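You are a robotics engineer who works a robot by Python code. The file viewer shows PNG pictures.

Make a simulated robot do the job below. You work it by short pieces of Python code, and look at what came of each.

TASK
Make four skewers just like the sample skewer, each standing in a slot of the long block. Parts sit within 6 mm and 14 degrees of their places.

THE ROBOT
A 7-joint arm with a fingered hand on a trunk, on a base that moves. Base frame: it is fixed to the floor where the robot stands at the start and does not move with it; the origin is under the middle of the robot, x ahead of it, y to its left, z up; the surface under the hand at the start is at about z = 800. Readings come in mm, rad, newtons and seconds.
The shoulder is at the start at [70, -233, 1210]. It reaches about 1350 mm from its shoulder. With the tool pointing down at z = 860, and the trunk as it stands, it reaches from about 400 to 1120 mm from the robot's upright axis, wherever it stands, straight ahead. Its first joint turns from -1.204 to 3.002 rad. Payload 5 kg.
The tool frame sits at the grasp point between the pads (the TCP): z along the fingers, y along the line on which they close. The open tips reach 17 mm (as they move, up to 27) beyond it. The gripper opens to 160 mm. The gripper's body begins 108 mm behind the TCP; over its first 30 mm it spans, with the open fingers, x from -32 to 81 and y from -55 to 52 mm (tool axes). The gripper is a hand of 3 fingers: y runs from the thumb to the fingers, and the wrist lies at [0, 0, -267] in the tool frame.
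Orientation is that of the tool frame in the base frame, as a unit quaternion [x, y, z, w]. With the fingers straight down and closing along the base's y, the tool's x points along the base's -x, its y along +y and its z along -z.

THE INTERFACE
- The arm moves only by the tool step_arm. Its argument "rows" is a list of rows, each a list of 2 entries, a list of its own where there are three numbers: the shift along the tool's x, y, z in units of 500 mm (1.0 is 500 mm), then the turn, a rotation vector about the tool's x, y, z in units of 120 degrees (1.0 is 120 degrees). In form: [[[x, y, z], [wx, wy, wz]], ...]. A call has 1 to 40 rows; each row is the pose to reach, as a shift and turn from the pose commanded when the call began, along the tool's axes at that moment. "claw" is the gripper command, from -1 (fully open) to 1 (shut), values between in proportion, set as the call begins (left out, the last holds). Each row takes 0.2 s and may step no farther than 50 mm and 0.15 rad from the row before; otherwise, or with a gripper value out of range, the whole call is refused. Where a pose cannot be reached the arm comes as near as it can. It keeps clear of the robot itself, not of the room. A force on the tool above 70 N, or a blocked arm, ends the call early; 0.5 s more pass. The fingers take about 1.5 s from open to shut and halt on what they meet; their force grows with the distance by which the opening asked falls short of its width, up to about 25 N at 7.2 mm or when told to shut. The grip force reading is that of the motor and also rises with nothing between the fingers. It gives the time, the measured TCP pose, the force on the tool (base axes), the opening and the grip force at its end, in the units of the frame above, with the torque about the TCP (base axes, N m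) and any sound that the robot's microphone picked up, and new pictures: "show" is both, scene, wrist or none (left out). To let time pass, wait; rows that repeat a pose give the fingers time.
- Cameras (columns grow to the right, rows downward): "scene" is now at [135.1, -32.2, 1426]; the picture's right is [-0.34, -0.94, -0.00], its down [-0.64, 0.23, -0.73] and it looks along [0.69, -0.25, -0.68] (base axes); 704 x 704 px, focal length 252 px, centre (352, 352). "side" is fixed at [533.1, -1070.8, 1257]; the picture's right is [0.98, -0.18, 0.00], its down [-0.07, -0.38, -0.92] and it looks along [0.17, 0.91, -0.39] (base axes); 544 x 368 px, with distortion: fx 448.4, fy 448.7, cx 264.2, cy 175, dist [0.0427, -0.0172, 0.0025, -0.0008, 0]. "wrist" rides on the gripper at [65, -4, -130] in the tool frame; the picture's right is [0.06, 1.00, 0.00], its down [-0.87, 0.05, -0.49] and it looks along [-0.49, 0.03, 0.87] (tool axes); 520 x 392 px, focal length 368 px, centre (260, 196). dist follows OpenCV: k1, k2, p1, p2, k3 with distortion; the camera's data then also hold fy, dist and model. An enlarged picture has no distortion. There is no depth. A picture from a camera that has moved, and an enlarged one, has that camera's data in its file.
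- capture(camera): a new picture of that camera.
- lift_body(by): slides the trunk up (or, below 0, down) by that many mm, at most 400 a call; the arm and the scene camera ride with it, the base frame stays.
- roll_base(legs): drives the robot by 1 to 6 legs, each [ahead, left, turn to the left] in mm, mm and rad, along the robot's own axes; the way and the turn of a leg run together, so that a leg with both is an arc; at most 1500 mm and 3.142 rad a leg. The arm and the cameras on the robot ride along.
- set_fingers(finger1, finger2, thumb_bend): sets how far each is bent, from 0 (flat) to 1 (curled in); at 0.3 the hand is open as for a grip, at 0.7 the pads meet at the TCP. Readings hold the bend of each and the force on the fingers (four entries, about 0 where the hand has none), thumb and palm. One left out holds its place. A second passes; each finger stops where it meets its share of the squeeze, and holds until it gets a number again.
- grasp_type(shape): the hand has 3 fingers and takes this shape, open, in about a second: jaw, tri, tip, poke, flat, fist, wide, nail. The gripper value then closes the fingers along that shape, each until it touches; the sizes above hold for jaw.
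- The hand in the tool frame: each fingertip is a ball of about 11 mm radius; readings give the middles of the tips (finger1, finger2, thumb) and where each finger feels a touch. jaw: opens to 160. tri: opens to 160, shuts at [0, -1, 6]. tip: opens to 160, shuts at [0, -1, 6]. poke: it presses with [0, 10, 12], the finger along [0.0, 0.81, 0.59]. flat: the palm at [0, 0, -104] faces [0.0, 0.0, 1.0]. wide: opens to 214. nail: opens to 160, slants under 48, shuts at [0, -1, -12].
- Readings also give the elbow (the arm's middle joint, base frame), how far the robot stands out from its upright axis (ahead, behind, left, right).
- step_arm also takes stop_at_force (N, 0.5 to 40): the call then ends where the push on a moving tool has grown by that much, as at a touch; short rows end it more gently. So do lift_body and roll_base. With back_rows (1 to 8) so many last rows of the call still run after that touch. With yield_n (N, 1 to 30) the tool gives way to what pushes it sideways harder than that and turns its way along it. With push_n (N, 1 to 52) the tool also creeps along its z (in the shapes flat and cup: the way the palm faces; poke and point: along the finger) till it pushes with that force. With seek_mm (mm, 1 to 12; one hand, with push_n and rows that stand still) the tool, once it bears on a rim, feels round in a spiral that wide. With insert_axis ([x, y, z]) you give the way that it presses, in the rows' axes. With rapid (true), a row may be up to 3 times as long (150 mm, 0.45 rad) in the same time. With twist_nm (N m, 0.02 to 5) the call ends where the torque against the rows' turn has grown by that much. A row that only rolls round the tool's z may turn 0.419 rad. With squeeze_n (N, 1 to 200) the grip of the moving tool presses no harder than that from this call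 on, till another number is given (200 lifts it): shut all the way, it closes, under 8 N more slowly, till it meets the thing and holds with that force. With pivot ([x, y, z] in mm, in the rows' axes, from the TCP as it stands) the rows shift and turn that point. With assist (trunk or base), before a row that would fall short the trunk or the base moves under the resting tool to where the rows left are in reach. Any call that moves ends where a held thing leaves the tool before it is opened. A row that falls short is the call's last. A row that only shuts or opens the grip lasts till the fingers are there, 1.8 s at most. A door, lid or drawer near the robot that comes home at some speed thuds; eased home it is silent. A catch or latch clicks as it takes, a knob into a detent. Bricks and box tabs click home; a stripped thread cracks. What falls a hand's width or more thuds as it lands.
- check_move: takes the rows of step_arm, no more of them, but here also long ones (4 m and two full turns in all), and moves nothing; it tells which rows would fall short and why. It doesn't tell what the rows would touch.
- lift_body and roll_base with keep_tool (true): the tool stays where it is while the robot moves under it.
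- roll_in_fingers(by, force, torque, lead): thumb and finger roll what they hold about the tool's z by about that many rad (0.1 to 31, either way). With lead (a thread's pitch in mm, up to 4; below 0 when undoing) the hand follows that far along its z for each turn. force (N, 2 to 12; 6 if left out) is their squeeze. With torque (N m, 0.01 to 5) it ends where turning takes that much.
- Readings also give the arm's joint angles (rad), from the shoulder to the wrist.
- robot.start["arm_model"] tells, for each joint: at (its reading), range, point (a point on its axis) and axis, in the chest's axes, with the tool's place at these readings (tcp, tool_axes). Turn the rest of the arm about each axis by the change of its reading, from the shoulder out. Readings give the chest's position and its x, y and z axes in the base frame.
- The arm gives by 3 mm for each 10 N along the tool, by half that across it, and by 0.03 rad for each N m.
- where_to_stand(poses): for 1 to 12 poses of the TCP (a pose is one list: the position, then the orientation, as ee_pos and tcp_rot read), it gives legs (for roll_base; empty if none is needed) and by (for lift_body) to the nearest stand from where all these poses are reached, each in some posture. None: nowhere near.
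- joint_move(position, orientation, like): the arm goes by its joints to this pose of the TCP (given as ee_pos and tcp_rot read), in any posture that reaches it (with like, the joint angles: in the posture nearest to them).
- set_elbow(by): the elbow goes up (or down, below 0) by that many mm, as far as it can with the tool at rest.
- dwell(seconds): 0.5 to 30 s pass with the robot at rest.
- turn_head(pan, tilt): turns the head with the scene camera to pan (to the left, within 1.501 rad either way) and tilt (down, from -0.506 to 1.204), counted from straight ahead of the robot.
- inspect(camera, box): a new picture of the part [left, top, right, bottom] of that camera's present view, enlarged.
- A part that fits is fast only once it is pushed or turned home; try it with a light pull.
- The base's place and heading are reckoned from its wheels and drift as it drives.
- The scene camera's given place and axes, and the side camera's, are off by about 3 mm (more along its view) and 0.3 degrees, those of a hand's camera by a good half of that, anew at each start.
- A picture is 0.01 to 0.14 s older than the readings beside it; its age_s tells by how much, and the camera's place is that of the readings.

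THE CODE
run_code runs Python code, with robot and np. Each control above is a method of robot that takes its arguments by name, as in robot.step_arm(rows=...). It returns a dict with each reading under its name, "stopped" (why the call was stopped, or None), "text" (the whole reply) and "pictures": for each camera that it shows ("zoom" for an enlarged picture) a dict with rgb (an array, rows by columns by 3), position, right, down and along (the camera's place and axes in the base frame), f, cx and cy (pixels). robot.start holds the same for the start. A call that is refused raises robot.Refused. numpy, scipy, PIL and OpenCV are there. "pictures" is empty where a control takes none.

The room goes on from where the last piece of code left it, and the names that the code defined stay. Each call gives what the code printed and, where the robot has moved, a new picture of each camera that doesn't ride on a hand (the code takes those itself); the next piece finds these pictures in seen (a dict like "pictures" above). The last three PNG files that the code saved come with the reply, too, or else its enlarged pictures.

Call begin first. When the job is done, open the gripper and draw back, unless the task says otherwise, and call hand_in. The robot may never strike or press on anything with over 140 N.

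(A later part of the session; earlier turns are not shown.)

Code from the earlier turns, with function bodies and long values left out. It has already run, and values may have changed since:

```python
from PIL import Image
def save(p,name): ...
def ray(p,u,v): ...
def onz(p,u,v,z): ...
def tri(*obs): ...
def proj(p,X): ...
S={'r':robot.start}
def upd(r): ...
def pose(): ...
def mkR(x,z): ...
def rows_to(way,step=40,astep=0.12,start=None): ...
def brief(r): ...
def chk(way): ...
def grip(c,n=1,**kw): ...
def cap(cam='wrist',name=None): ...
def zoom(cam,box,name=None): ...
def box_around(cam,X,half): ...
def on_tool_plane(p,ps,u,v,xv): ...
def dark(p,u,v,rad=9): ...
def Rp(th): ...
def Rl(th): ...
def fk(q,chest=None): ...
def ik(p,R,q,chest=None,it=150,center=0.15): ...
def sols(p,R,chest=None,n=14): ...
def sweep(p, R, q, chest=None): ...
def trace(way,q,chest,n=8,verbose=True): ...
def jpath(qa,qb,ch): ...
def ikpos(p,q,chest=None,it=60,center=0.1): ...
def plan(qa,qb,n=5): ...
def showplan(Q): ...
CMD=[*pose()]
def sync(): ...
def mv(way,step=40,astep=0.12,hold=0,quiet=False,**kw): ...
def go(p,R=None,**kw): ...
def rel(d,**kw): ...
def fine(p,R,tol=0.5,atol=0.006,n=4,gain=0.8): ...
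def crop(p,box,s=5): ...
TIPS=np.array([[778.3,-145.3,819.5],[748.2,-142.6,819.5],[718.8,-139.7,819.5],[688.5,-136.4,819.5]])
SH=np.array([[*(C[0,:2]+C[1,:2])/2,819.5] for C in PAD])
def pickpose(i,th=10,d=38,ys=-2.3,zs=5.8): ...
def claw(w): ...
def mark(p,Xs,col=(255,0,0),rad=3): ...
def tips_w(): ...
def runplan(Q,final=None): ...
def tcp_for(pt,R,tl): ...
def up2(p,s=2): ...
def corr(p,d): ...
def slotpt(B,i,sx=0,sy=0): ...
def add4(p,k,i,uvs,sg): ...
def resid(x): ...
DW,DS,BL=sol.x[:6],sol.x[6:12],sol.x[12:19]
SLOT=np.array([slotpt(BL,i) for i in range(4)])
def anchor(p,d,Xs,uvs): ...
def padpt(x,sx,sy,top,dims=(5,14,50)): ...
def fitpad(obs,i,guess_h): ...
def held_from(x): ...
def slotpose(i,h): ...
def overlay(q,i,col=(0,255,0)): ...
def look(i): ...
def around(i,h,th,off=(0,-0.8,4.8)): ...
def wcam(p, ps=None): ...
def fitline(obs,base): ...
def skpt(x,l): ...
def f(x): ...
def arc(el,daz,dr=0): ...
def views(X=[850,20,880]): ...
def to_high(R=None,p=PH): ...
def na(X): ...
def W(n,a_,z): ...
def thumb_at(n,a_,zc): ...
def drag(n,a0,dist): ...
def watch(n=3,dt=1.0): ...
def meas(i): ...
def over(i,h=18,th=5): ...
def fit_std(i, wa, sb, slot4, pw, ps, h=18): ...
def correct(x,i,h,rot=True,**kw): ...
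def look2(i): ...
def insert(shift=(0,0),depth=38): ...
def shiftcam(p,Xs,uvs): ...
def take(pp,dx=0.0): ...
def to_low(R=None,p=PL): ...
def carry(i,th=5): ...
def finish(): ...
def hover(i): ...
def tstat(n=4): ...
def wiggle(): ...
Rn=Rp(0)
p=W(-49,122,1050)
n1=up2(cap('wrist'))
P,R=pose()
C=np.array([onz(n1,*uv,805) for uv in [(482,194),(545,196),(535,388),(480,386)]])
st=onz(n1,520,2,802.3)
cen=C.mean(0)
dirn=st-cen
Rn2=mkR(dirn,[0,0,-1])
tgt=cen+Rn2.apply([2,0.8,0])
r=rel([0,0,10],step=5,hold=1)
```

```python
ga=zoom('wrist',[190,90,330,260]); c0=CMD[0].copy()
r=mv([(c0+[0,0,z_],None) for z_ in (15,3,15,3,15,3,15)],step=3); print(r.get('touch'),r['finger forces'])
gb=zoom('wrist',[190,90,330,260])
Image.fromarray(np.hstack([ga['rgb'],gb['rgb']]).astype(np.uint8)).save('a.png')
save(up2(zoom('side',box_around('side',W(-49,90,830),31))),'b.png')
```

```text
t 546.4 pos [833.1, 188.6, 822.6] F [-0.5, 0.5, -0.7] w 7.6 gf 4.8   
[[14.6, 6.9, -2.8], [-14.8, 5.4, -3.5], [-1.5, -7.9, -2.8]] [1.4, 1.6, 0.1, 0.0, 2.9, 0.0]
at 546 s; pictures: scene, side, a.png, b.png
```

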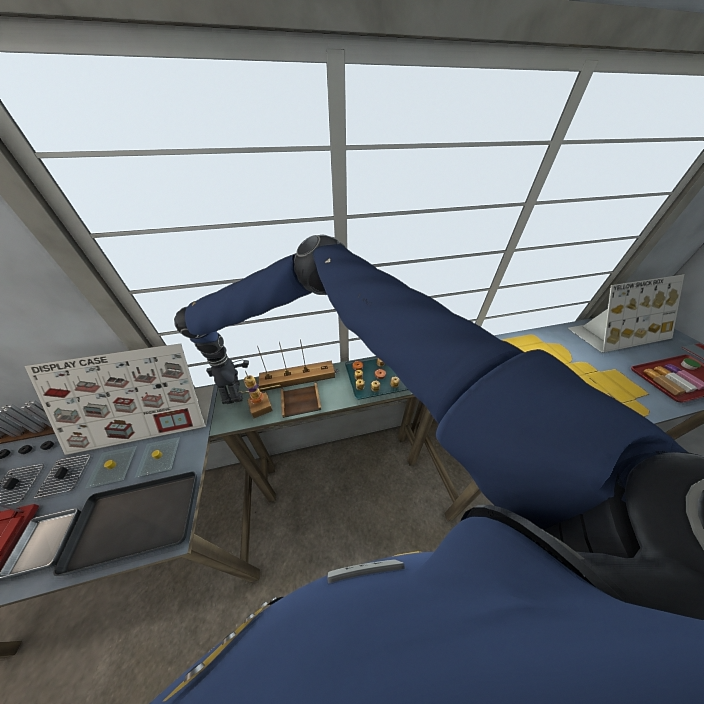

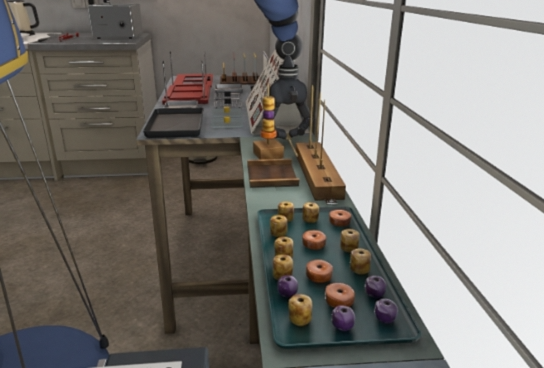

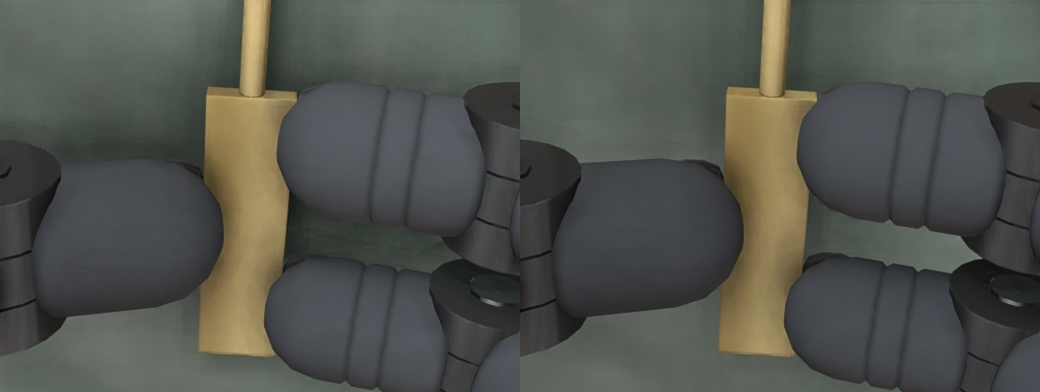

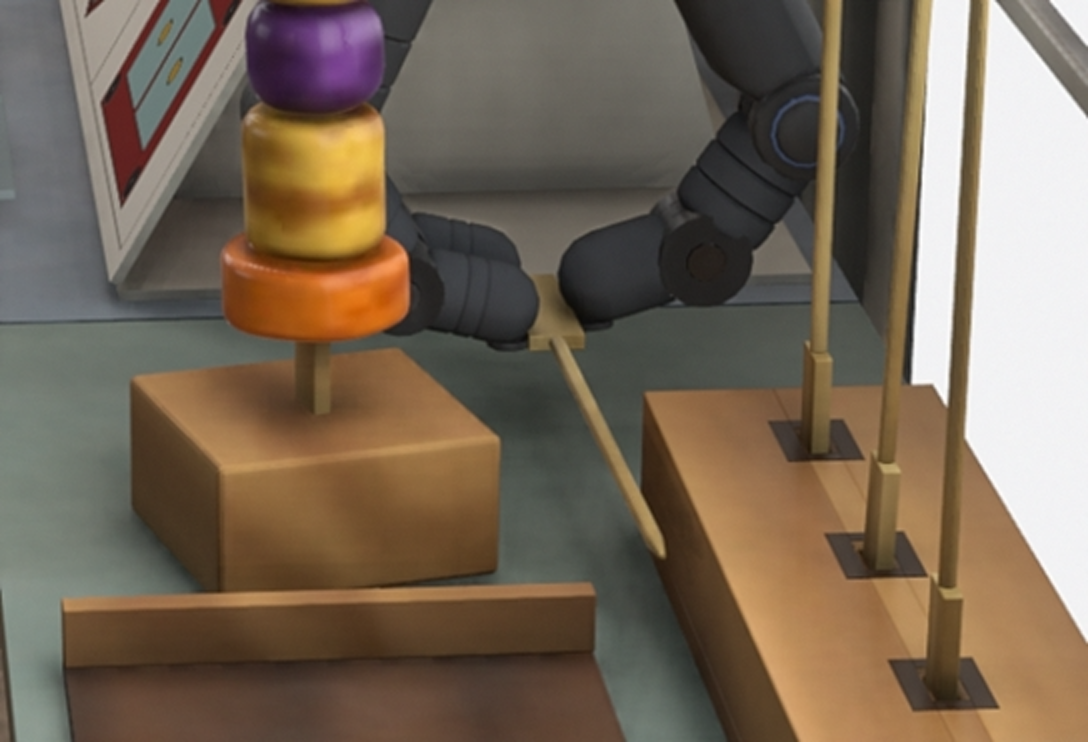

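```python
Rk=Rp(0)
r=mv([(W(-50,120,1035),Rn2)],step=25); print(r.get('touch'))
r=mv([(W(-112,-55,1035),Rk),(W(-112,-55,835),Rk)],step=25,hold=1); print(r.get('touch'))
save(up2(cap('wrist')),'a.png')
save(up2(zoom('side',box_around('side',W(-100,-100,850),40))),'b.png')
```

```text
t 548.7 pos [829.7, 189.0, 1034.4] F [0.4, -0.4, -1.3] w 6.5 gf 5.0   
[[15.6, 6.0, -3.4], [-15.5, 5.5, -2.8], [-0.2, -8.0, -1.8]]
t 552.5 pos [752.2, 20.5, 833.3] F [0.2, 0.0, 0.3] w 6.1 gf 5.3   
[[15.6, 5.1, -1.9], [-13.6, 4.9, -1.4], [-0.5, -9.0, -2.2]]
at 553 s; pictures: scene, side, a.png, b.png
```

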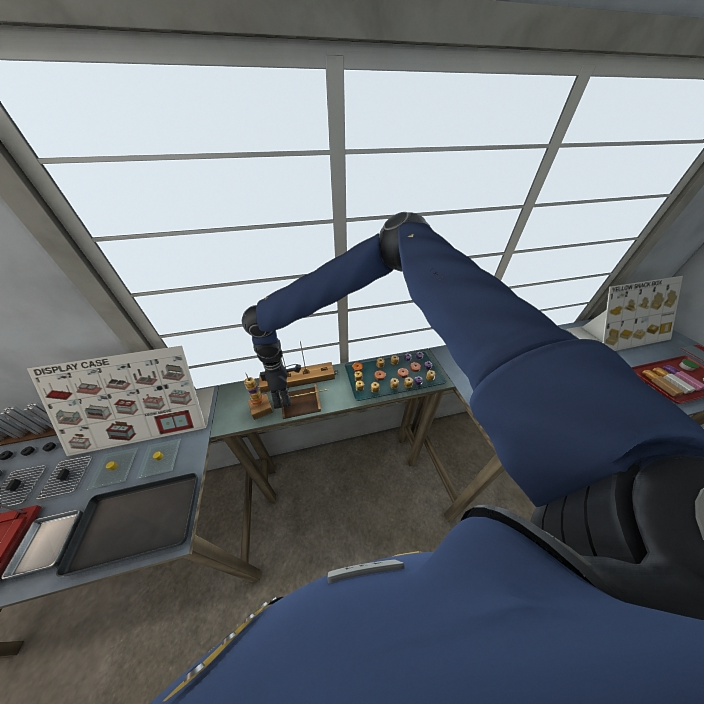

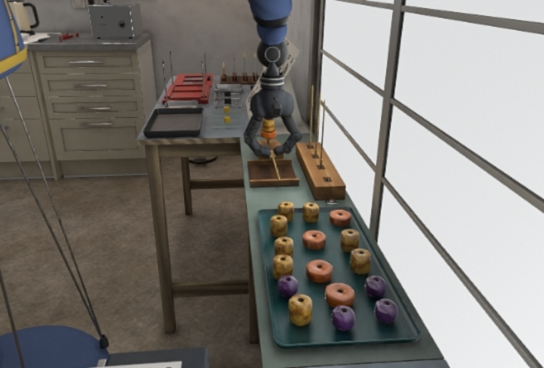

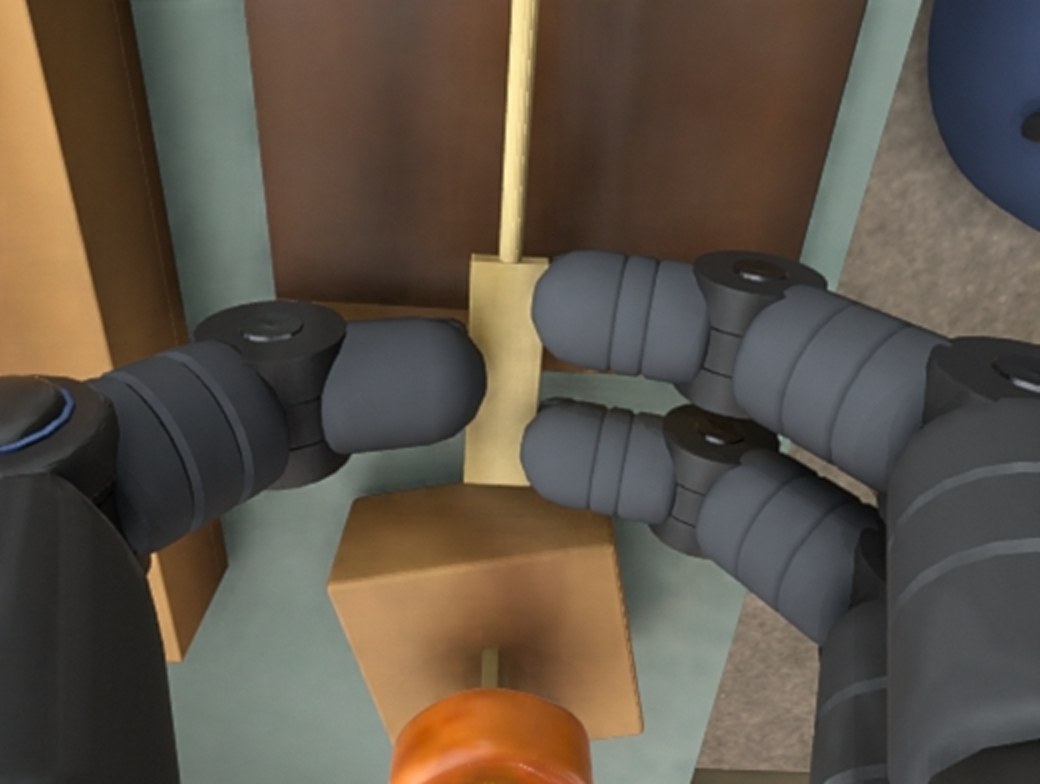

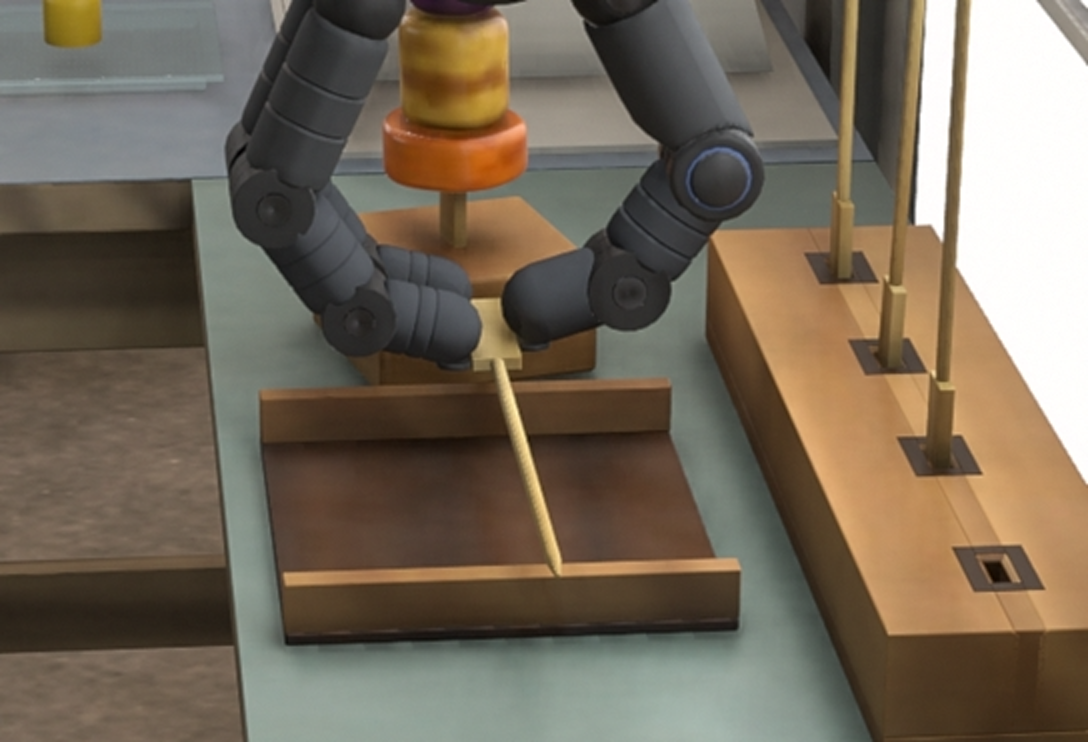

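```python
r=rel([0,0,-20],step=2.5,stop_at_force=2.0)
r=grip(claw(28),n=4)
r=rel([0,0,30],step=8); r=go(W(-115,-150,930),Rp(10),step=20)
print(pose()[0])
go(W(-125,-160,930),Rp(10),quiet=True)
k4=cap('wrist'); save(up2(k4),'a.png')
save(up2(zoom('side',box_around('side',W(-100,-100,850),40))),'b.png')
```

```text
t 554.7 pos [750.6, 20.0, 818.7] F [-0.8, 0.3, 0.9] w 6.3 gf 4.7 STOP: stopped in row 8: the force on the tool changed by as much as was asked; the commanded pose now lies on the row's line, as far along as the tool got 
t 556.7 pos [750.6, 20.0, 818.4] F [0.2, 0.1, -0.1] w 25.8 gf 0.0   
t 557.8 pos [751.0, 21.5, 847.3] F [-0.1, 0.3, 0.9] w 25.8 gf 0.0   
t 559.7 pos [738.9, -75.1, 928.3] F [0.5, 0.9, 0.0] w 25.8 gf 0.0   
[738.9 -75.1 928.3]
at 561 s; pictures: scene, side, a.png, b.png
```

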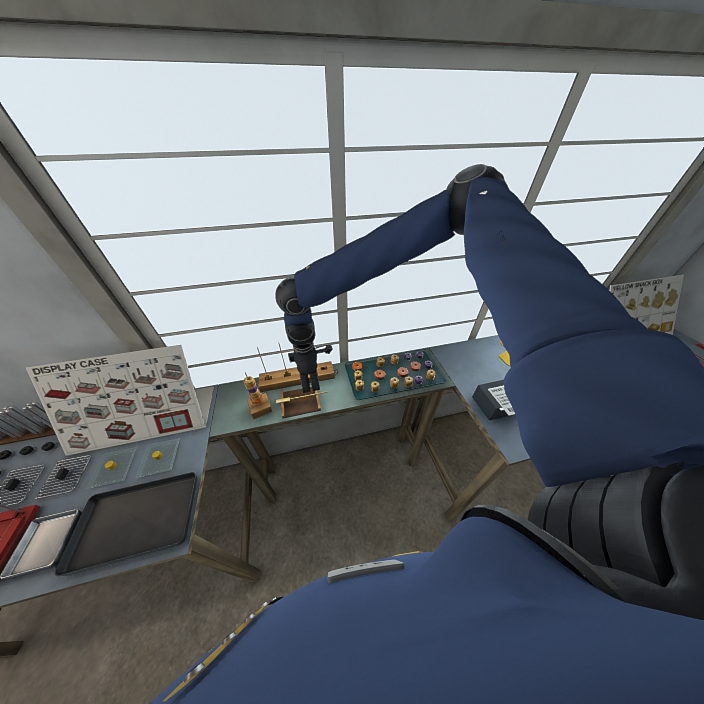

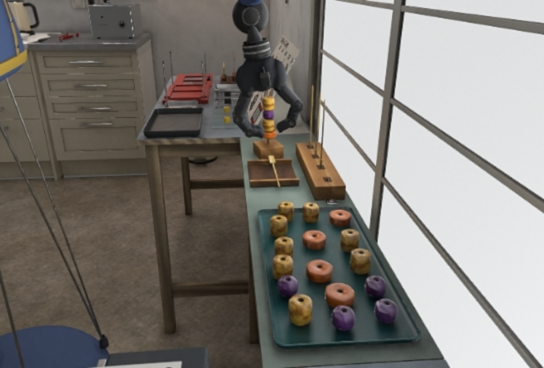

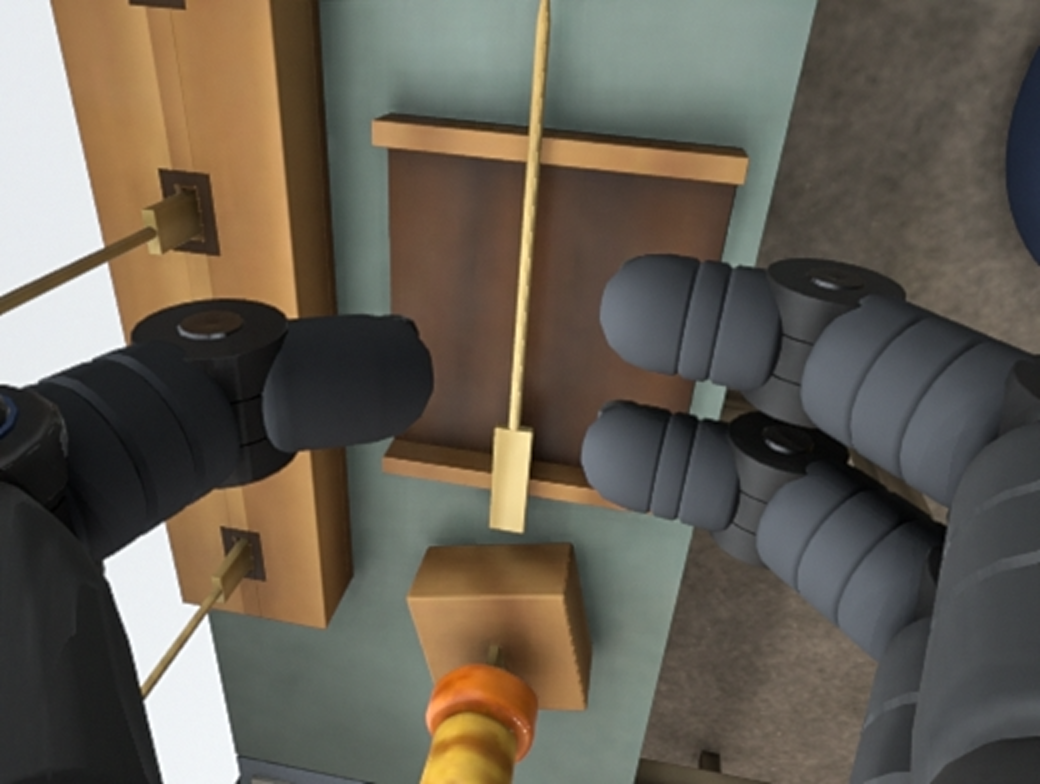

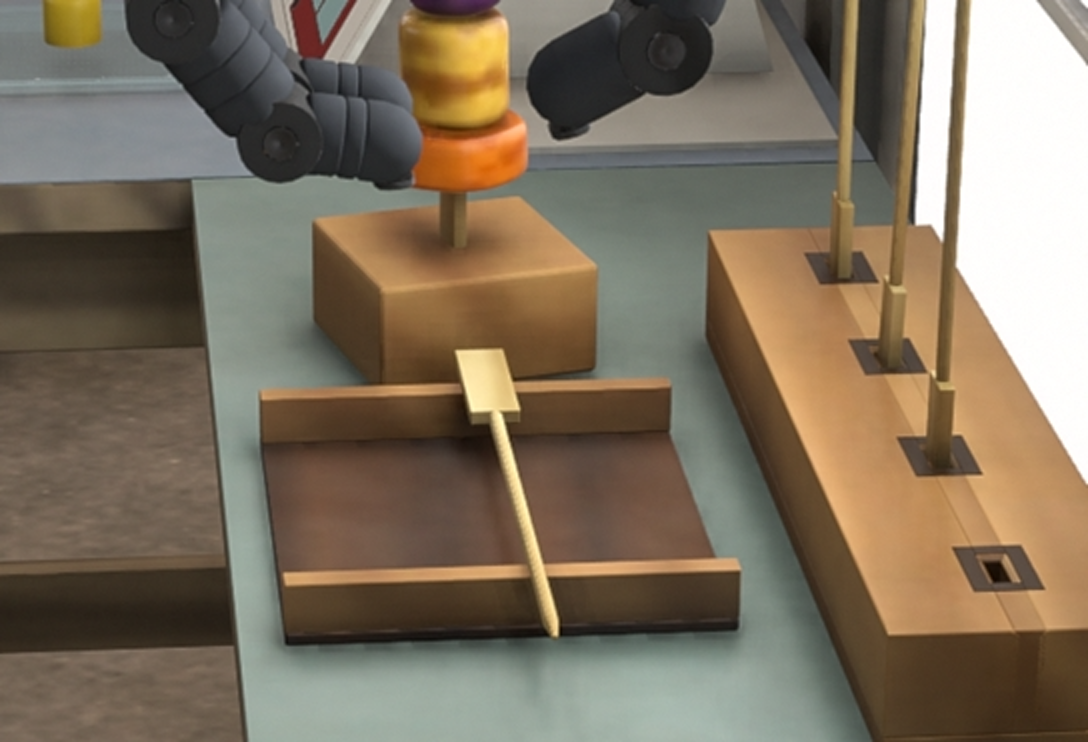

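```python
K4=up2(k4)
tp=onz(K4,545,3,819.5); sh=(onz(K4,494,429,822)+onz(K4,533,432,822))/2; print(na(tp),na(sh))
TIPS[1]=tp; SH[1]=[sh[0],sh[1],819.5]
go(W(-150,-160,930),Rp(10),quiet=True)
r=upd(robot.grasp_type(shape='jaw')); r=grip(claw(10),n=4,squeeze_n=10)
pp,RR,wz=hover(1)
```

```text
[-110.6 -220.7  819.5] [-110.5  -77.   822. ]
t 565.6 pos [703.5, -82.1, 929.0] F [-0.3, 0.0, 0.6] w 8.8 gf 0.0   
t 566.9 pos [740.3, -38.6, 874.3] F [0.3, 0.7, -0.7] w 8.8 gf 0.0   
t 567.8 pos [739.8, -37.6, 850.1] F [0.2, 0.3, -0.5] w 8.8 gf 0.1   
[[14.6, 14.6, 5.5], [-14.9, 14.4, 5.7], [-0.9, -16.2, 5.6]] [739.81 -38.64 850.19]
at 568 s; pictures: scene, side, a.png, b.png
```

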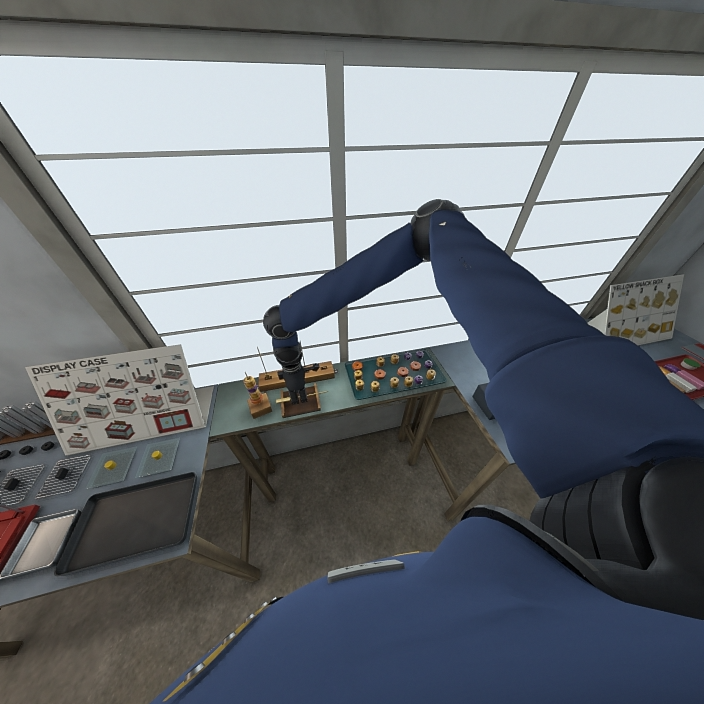

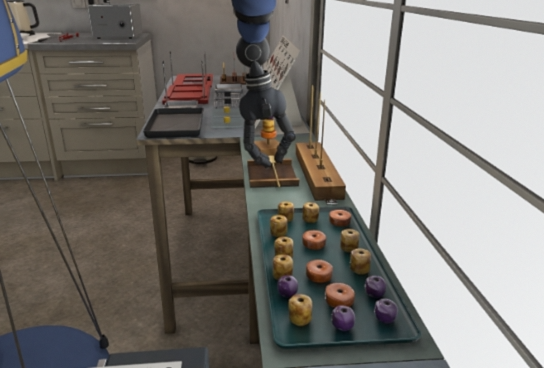

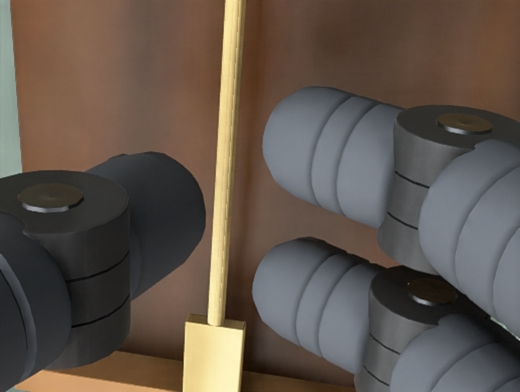

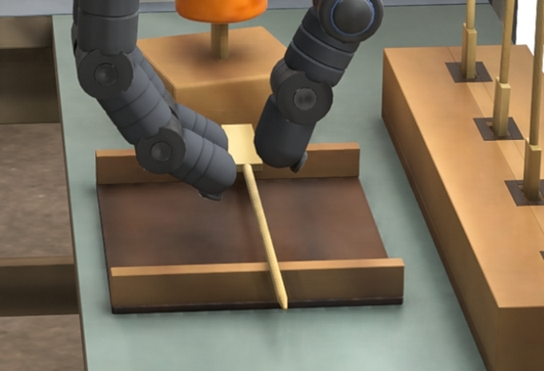

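```python
r=rel(RR.apply([0,-0.8,24.5]),step=4,stop_at_force=3,hold=1)
r=grip(1,n=3,squeeze_n=9); tstat(5)
cap('wrist','c.png');
```

```text
t 569.6 pos [744.5, -39.3, 824.1] F [-0.1, -0.1, -0.3] w 8.8 gf 0.2   
t 570.7 pos [744.5, -39.4, 824.2] F [-0.6, 0.1, 0.4] w 0.0 gf 9.1   
touch z [3.74 4.18 4.02] stick z 3.99 balls z [5.8 5.4 5.3] mid 5.45 0.0
at 573 s; pictures: scene, side, c.png
```

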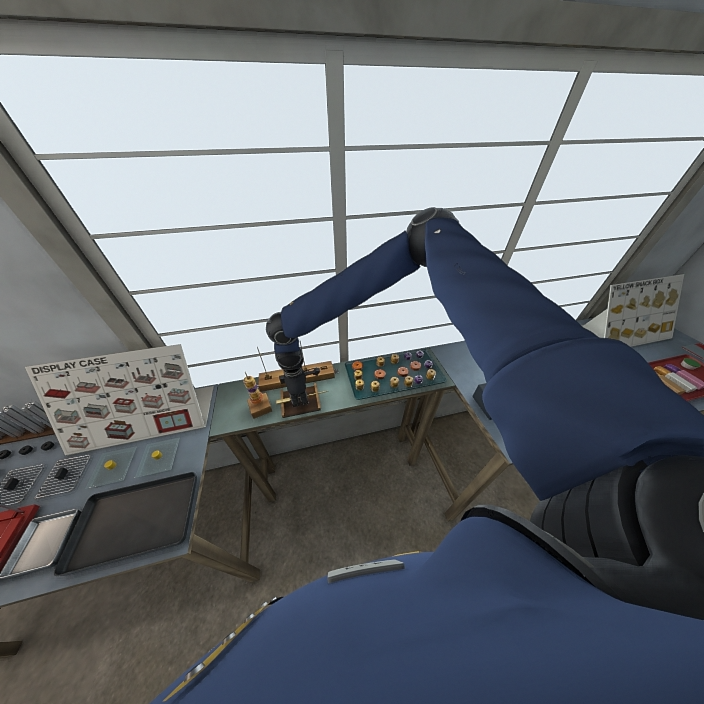

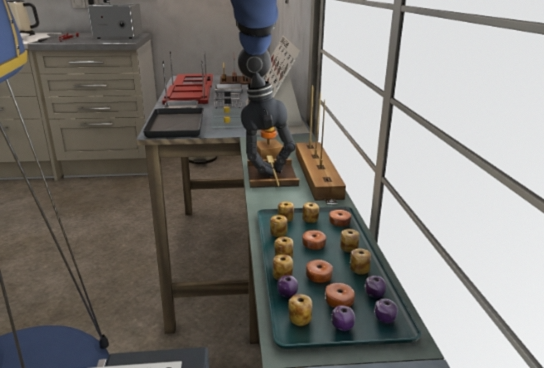

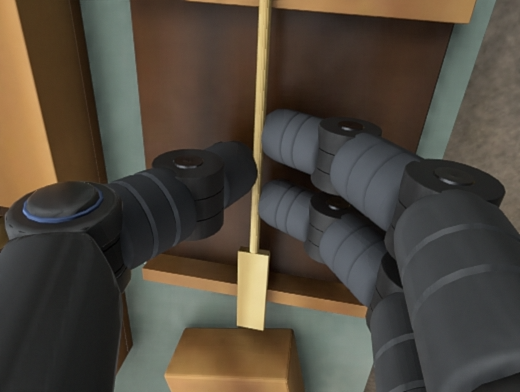

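```python
r=grip(claw(10),n=4)
r=rel([-0.2,0,1.3],hold=1)
r=grip(1,n=3,squeeze_n=9); tstat(5)
```

```text
t 574.8 pos [744.4, -39.4, 824.3] F [0.5, 0.0, 0.5] w 9.1 gf 0.0   
t 575.5 pos [744.6, -39.6, 825.8] F [-1.0, 1.0, -0.1] w 9.1 gf 0.1   
t 576.6 pos [744.7, -39.6, 825.8] F [-1.1, -0.1, -0.7] w 0.7 gf 8.7   
touch z [5.88 5.   4.9 ] stick z 5.17 balls z [6.6 5.7 5.7] mid 5.93 0.7
at 579 s; pictures: scene, side
```

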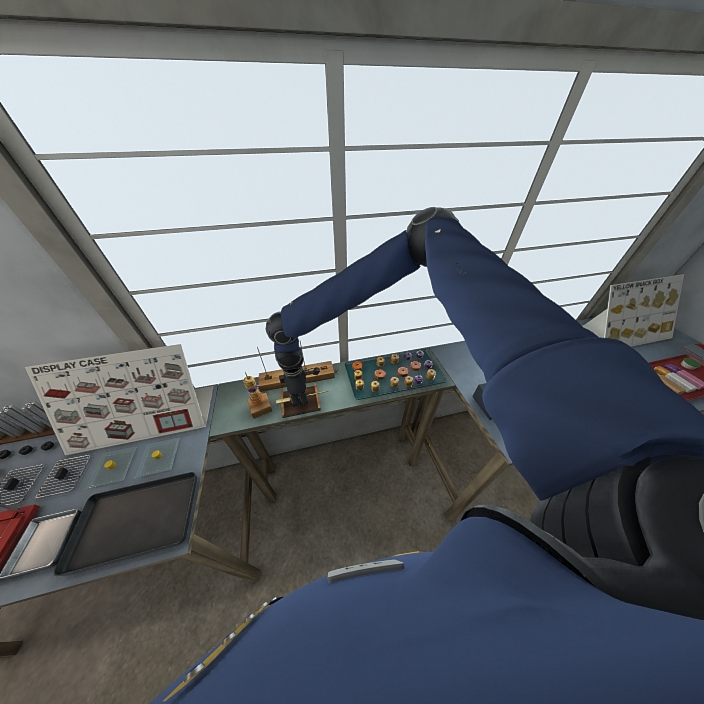

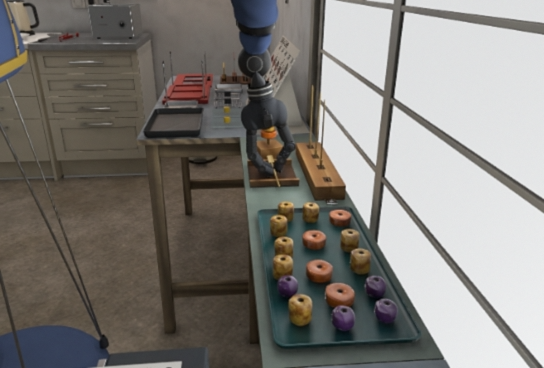

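```python
rel([-1,0,8],step=4); wiggle()
t=np.array(S['r']['touch'])[:,2].mean()
if 4.3<t<6.0: wa,sb=carry(3)
```

```text
t 580.0 pos [742.1, -40.3, 833.9] F [-0.2, -0.4, 0.1] w 0.7 gf 8.6   
touch z [5.9  5.03 4.85] stick z 5.16 balls z [6.6 5.7 5.7] mid 5.93 0.7
touch z [6.   4.83 4.65] stick z 5.03 balls z [6.6 5.7 5.7] mid 5.93 0.7
t 597.1 pos [729.4, -148.1, 1024.5] F [0.2, 0.1, 0.4] w 0.3 gf 8.8   
   dq [ 0.06 -0.   -0.04  0.02 -0.    0.01  0.03] [383.7, -700.4, 1371.7]
t 600.6 pos [738.0, -150.8, 1010.1] F [0.1, -0.3, -0.1] w 0.3 gf 9.1   
   dq [-0.02  0.    0.04  0.01 -0.02 -0.01 -0.01] [277.8, -736.9, 1241.5]
t 603.7 pos [746.1, -151.9, 1009.7] F [0.3, 0.3, 0.1] w 0.9 gf 8.6   
   dq [ 0.02  0.01 -0.02  0.01  0.01 -0.01 -0.01] [233.9, -702.4, 1109.9]
t 607.0 pos [759.7, -150.0, 1019.4] F [0.0, -0.1, -0.4] w 0.9 gf 9.1   
[208.7, -514.6, 910.7] [3.5, -4.9, 1374.0] [[15.0, 1.8, 4.9], [-14.7, 2.0, 5.1], [-0.5, -1.8, 4.6]]
t 609.2 pos [844.1, -160.2, 941.2] F [0.4, 0.2, -0.6] w 0.8 gf 8.8   
[ 842.68 -159.17  940.99] [236.5, -508.6, 917.9] [[15.0, 2.3, 5.7], [-15.5, 1.6, 5.0], [0.4, -2.4, 4.5]]
at 609 s; pictures: scene, side, a.png, b.png
```

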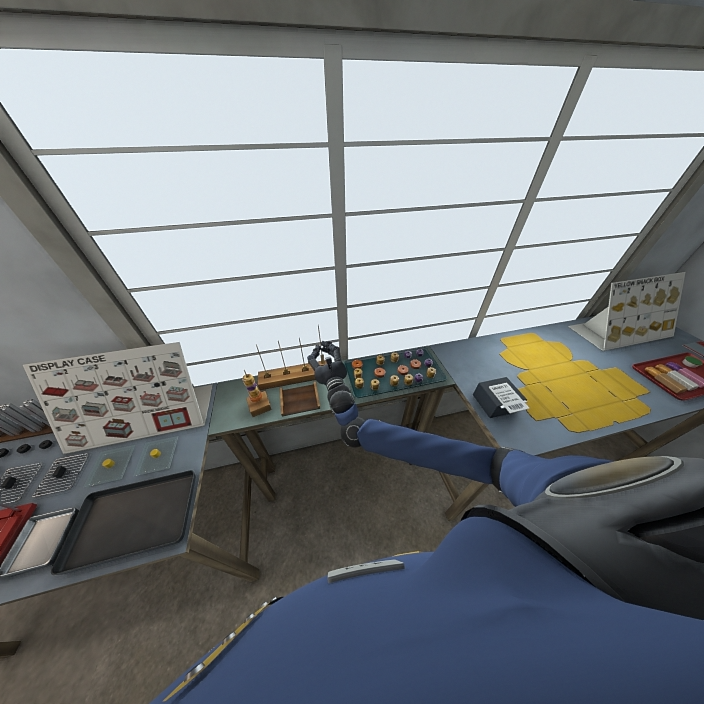

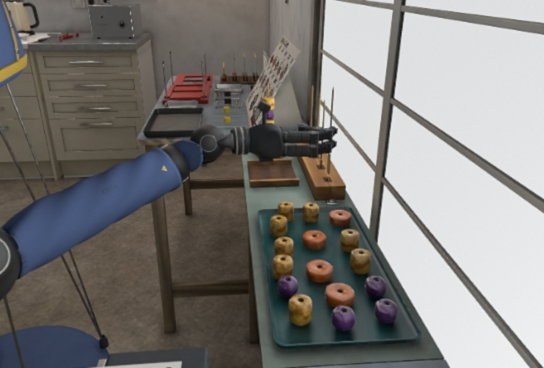

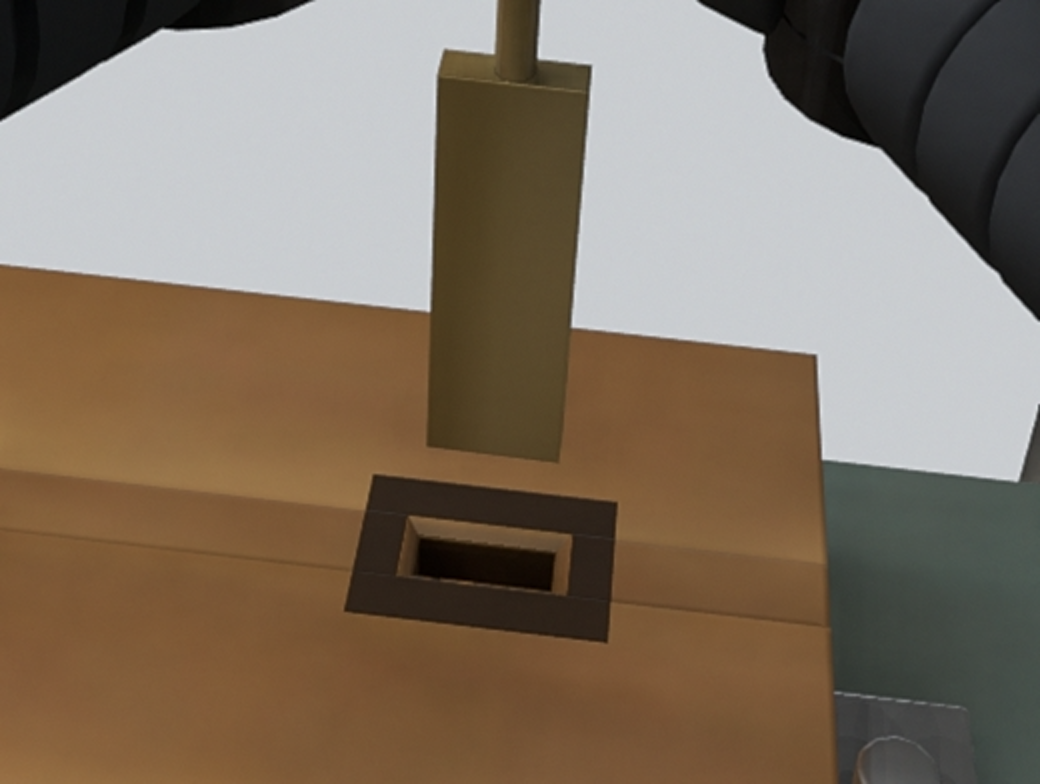

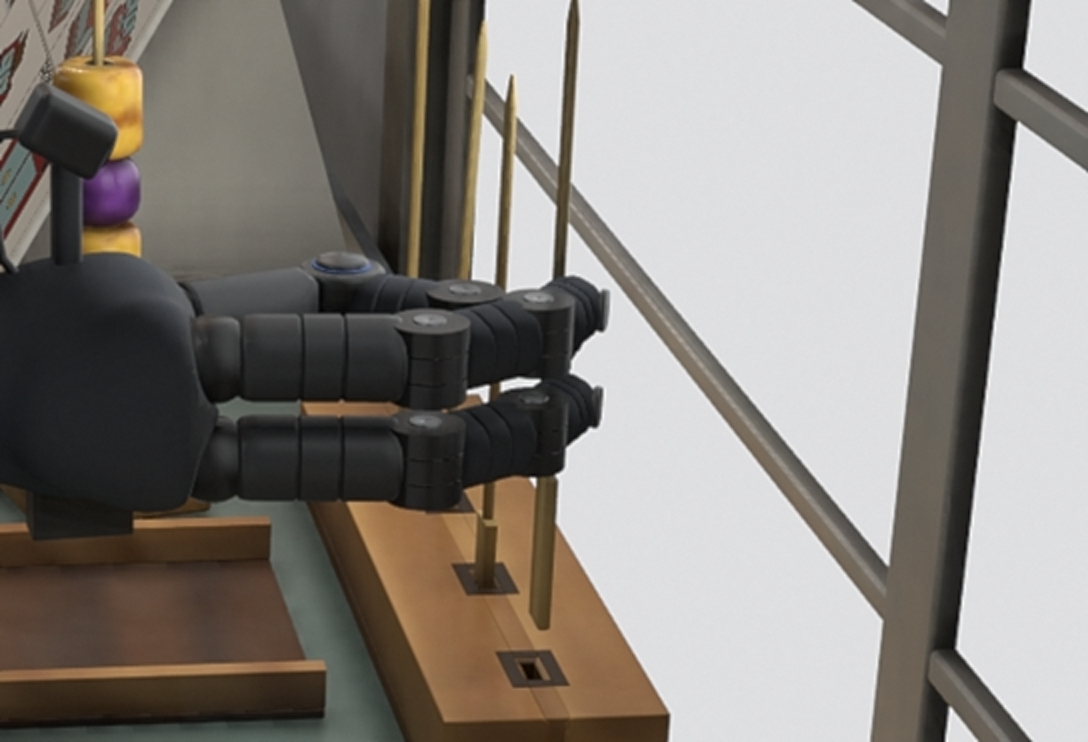

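```python
x=fit_std(3,wa,sb,[(373,475),(618,502),(608,642),(344,611)],[(427,446),(559,462),(439,77),(588,92),(444,49),(591,65)],[(538,630),(550,629),(576,-6)])
r=correct(x,3,4); print(r.get('touch')); wa,sa=look2(3)
```

```text
butt off (n,a,z) [ 2.45  0.19 15.34] tilt about n,a, yaw deg [ 0.07 -0.97 -0.66] res 1.04
t 609.9 pos [843.0, -159.6, 929.2] F [0.3, 0.7, -0.4] w 0.8 gf 9.1   
[[15.3, 1.7, 5.9], [-14.8, 2.8, 5.0], [-0.1, -2.2, 4.5]]
at 610 s; pictures: scene, side, a.png, b.png
```

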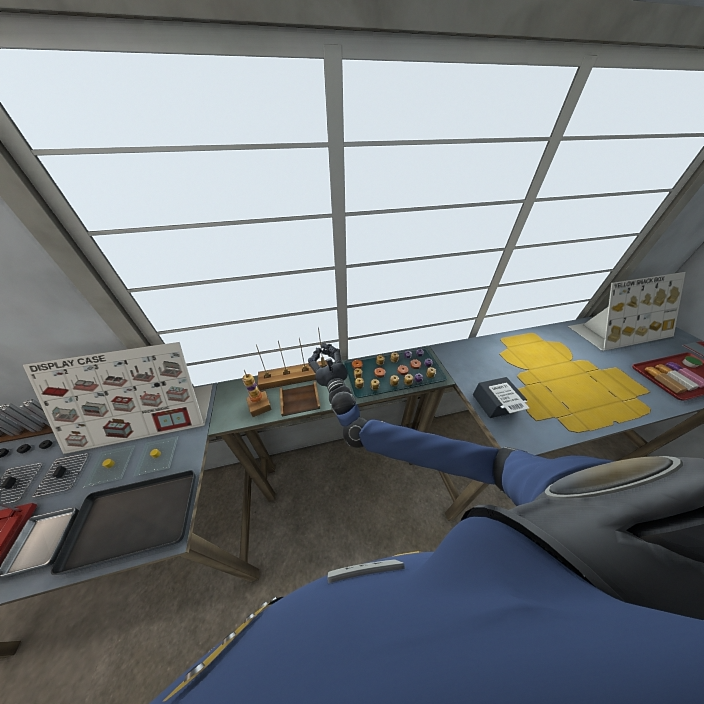

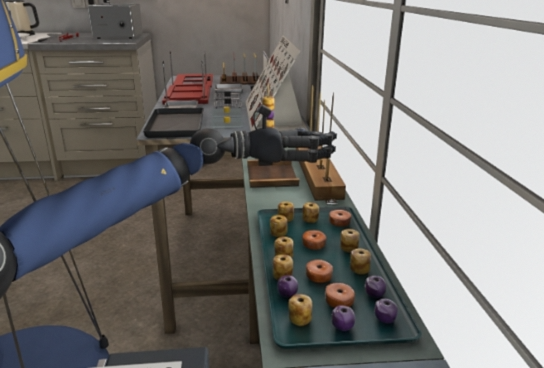

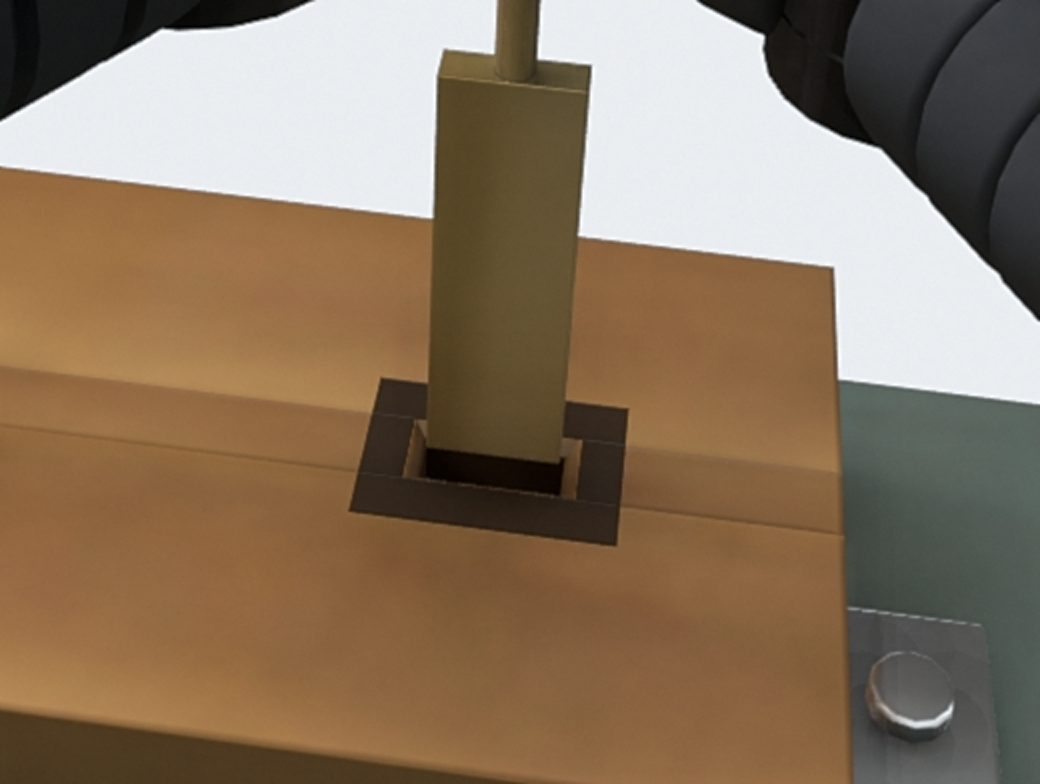

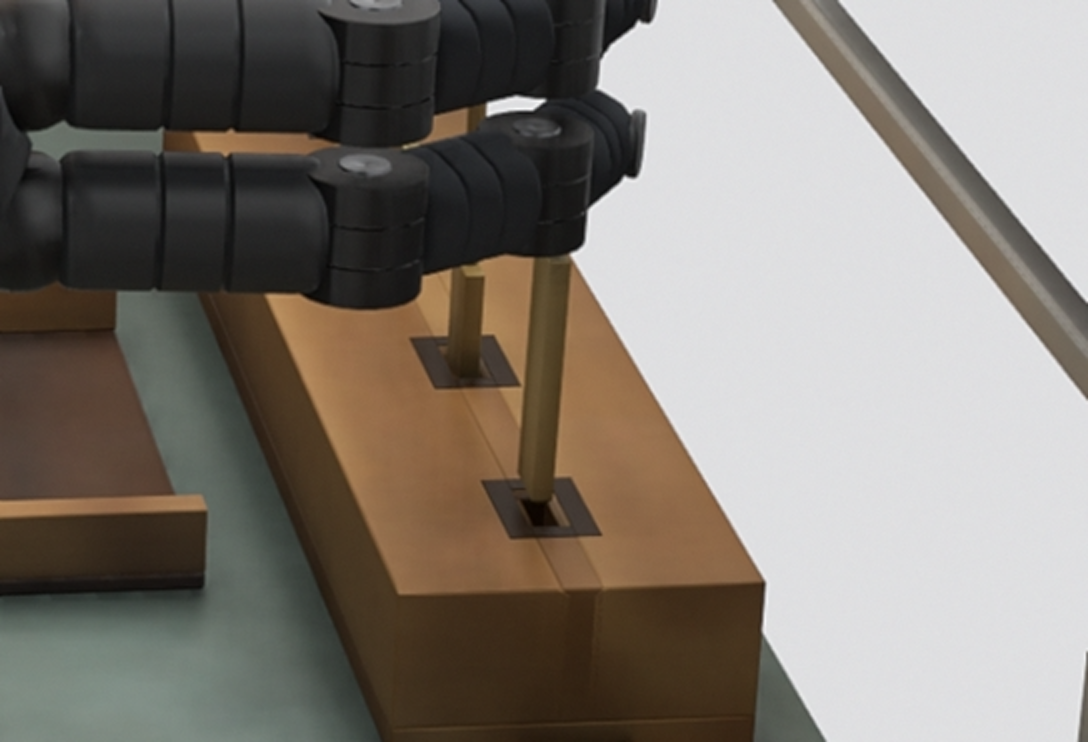

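```python
d=insert((0.9,-0.1))
if d<29 and d>6: d+=insert((0,0),depth=37-d)
print(pose()[0])
if pose()[0][2]<900:
    r=grip(claw(24),n=3)
    P,R=pose(); rel(R.apply([0,0,-45]),step=10,stop_at_force=4)
    r=mv([(CMD[0]+[-30,0,50],None),([740,-200,1040],Rl(15))],step=30)
    sb=up2(zoom('side',box_around('side',SLOT[2]+[-20,0,80],55))); save(sb,'b.png')
else: wa,sa=look2(3)
```

```text
t 614.8 pos [842.9, -160.3, 896.2] F [-0.3, -0.3, 2.5] w 0.8 gf 8.8 STOP: stopped in row 22: the force on the tool changed by as much as was asked; the commanded pose now lies on the row's line, as far along as the tool got 
went down 33.0 [-0.3, -0.3, 2.5] [[15.5, 1.4, 6.1], [-15.3, 2.7, 4.6], [0.5, -1.7, 5.0]]
[ 842.9 -160.3  896.2]
t 616.4 pos [842.8, -160.2, 895.7] F [0.4, 0.4, -0.1] w 23.2 gf 0.0   
t 618.6 pos [797.6, -158.3, 898.1] F [1.3, -0.5, -0.5] w 23.2 gf 0.0   
t 620.4 pos [740.8, -199.2, 1040.1] F [-0.7, 0.2, -0.6] w 23.3 gf 0.1
at 620 s; pictures: scene, side, b.png
```

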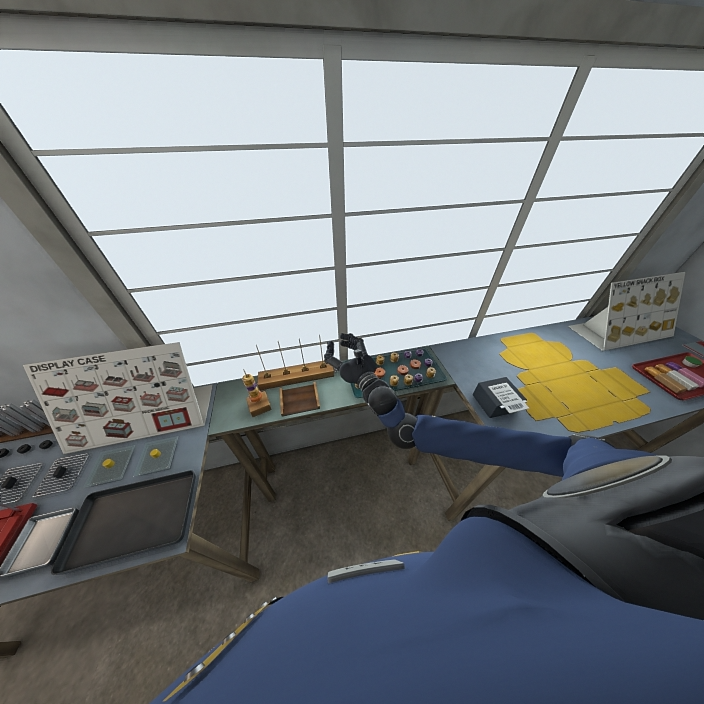

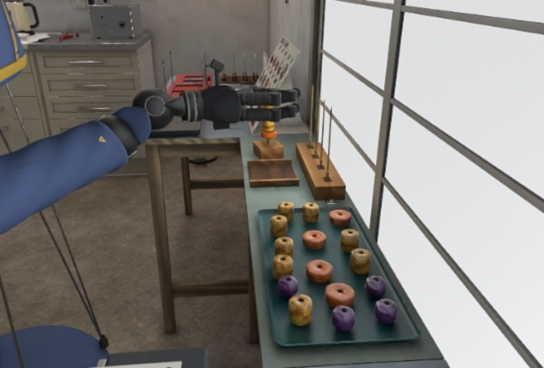

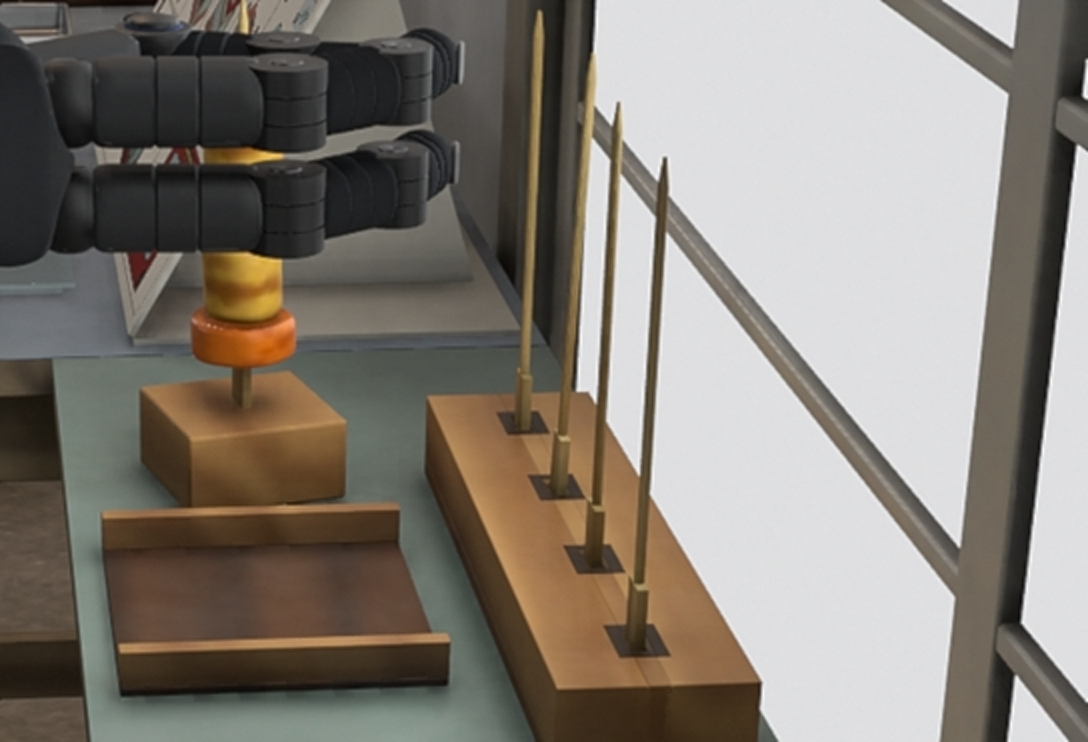

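```python
to_high(Rp(0),p=np.array([720,-280,1060.]))
sm=up2(zoom('side',box_around('side',[758,106,925],34))); save(sm,'a.png')
st1=up2(zoom('side',box_around('side',SLOT[1]+[0,-30,110],50))); save(st1,'b.png')
sc=cap('scene'); u,v=proj(sc,SLOT[1]+[0,-35,80]); st2=zoom('scene',[u-52,v-52,u+52,v+52],'c.png')
print([ (z_,proj(corr(sm,DS),[758,106,z_]).round(1)) for z_ in (835.5,857.5,875,910,940,975,1007.5)])
```

```text
t 622.5 pos [734.4, -215.2, 1050.5] F [0.1, 0.5, 0.6] w 23.3 gf 0.0   
   dq [-0.04 -0.01  0.06  0.01 -0.02 -0.01 -0.01] [197.4, -742.5, 1176.3]
t 624.9 pos [730.0, -232.1, 1053.7] F [0.5, 0.6, -1.4] w 23.3 gf 0.0   
   dq [-0.07  0.    0.09  0.02 -0.03 -0.01 -0.  ] [204.1, -771.6, 1274.5]
t 627.5 pos [727.4, -248.4, 1058.3] F [-1.0, -0.1, 0.0] w 23.3 gf 0.1   
   dq [-0.04  0.01  0.06  0.02 -0.03 -0.01  0.  ] [243.1, -765.7, 1330.4]
t 629.7 pos [725.3, -265.3, 1059.9] F [0.9, 0.4, 0.0] w 23.3 gf 0.2   
   dq [ 0.03  0.01  0.02  0.02 -0.03  0.    0.02] [330.1, -729.2, 1397.8]
t 631.9 pos [720.3, -279.7, 1059.0] F [-0.7, 0.1, 0.5] w 23.3 gf 0.1   
   dq [-0.01  0.01  0.06  0.02 -0.06 -0.01  0.01] [460.7, -608.2, 1512.6]
[(835.5, array([552.9, 672.4])), (857.5, array([553.7, 592.4])), (875, array([554.3, 528. ])), (910, array([555.6, 397. ])), (940, array([556.7, 282.4])), (975, array([558. , 145.8])), (1007.5, array([559.3,  16.2]))]
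at 632 s; pictures: scene, side, a.png, b.png, c.png
```

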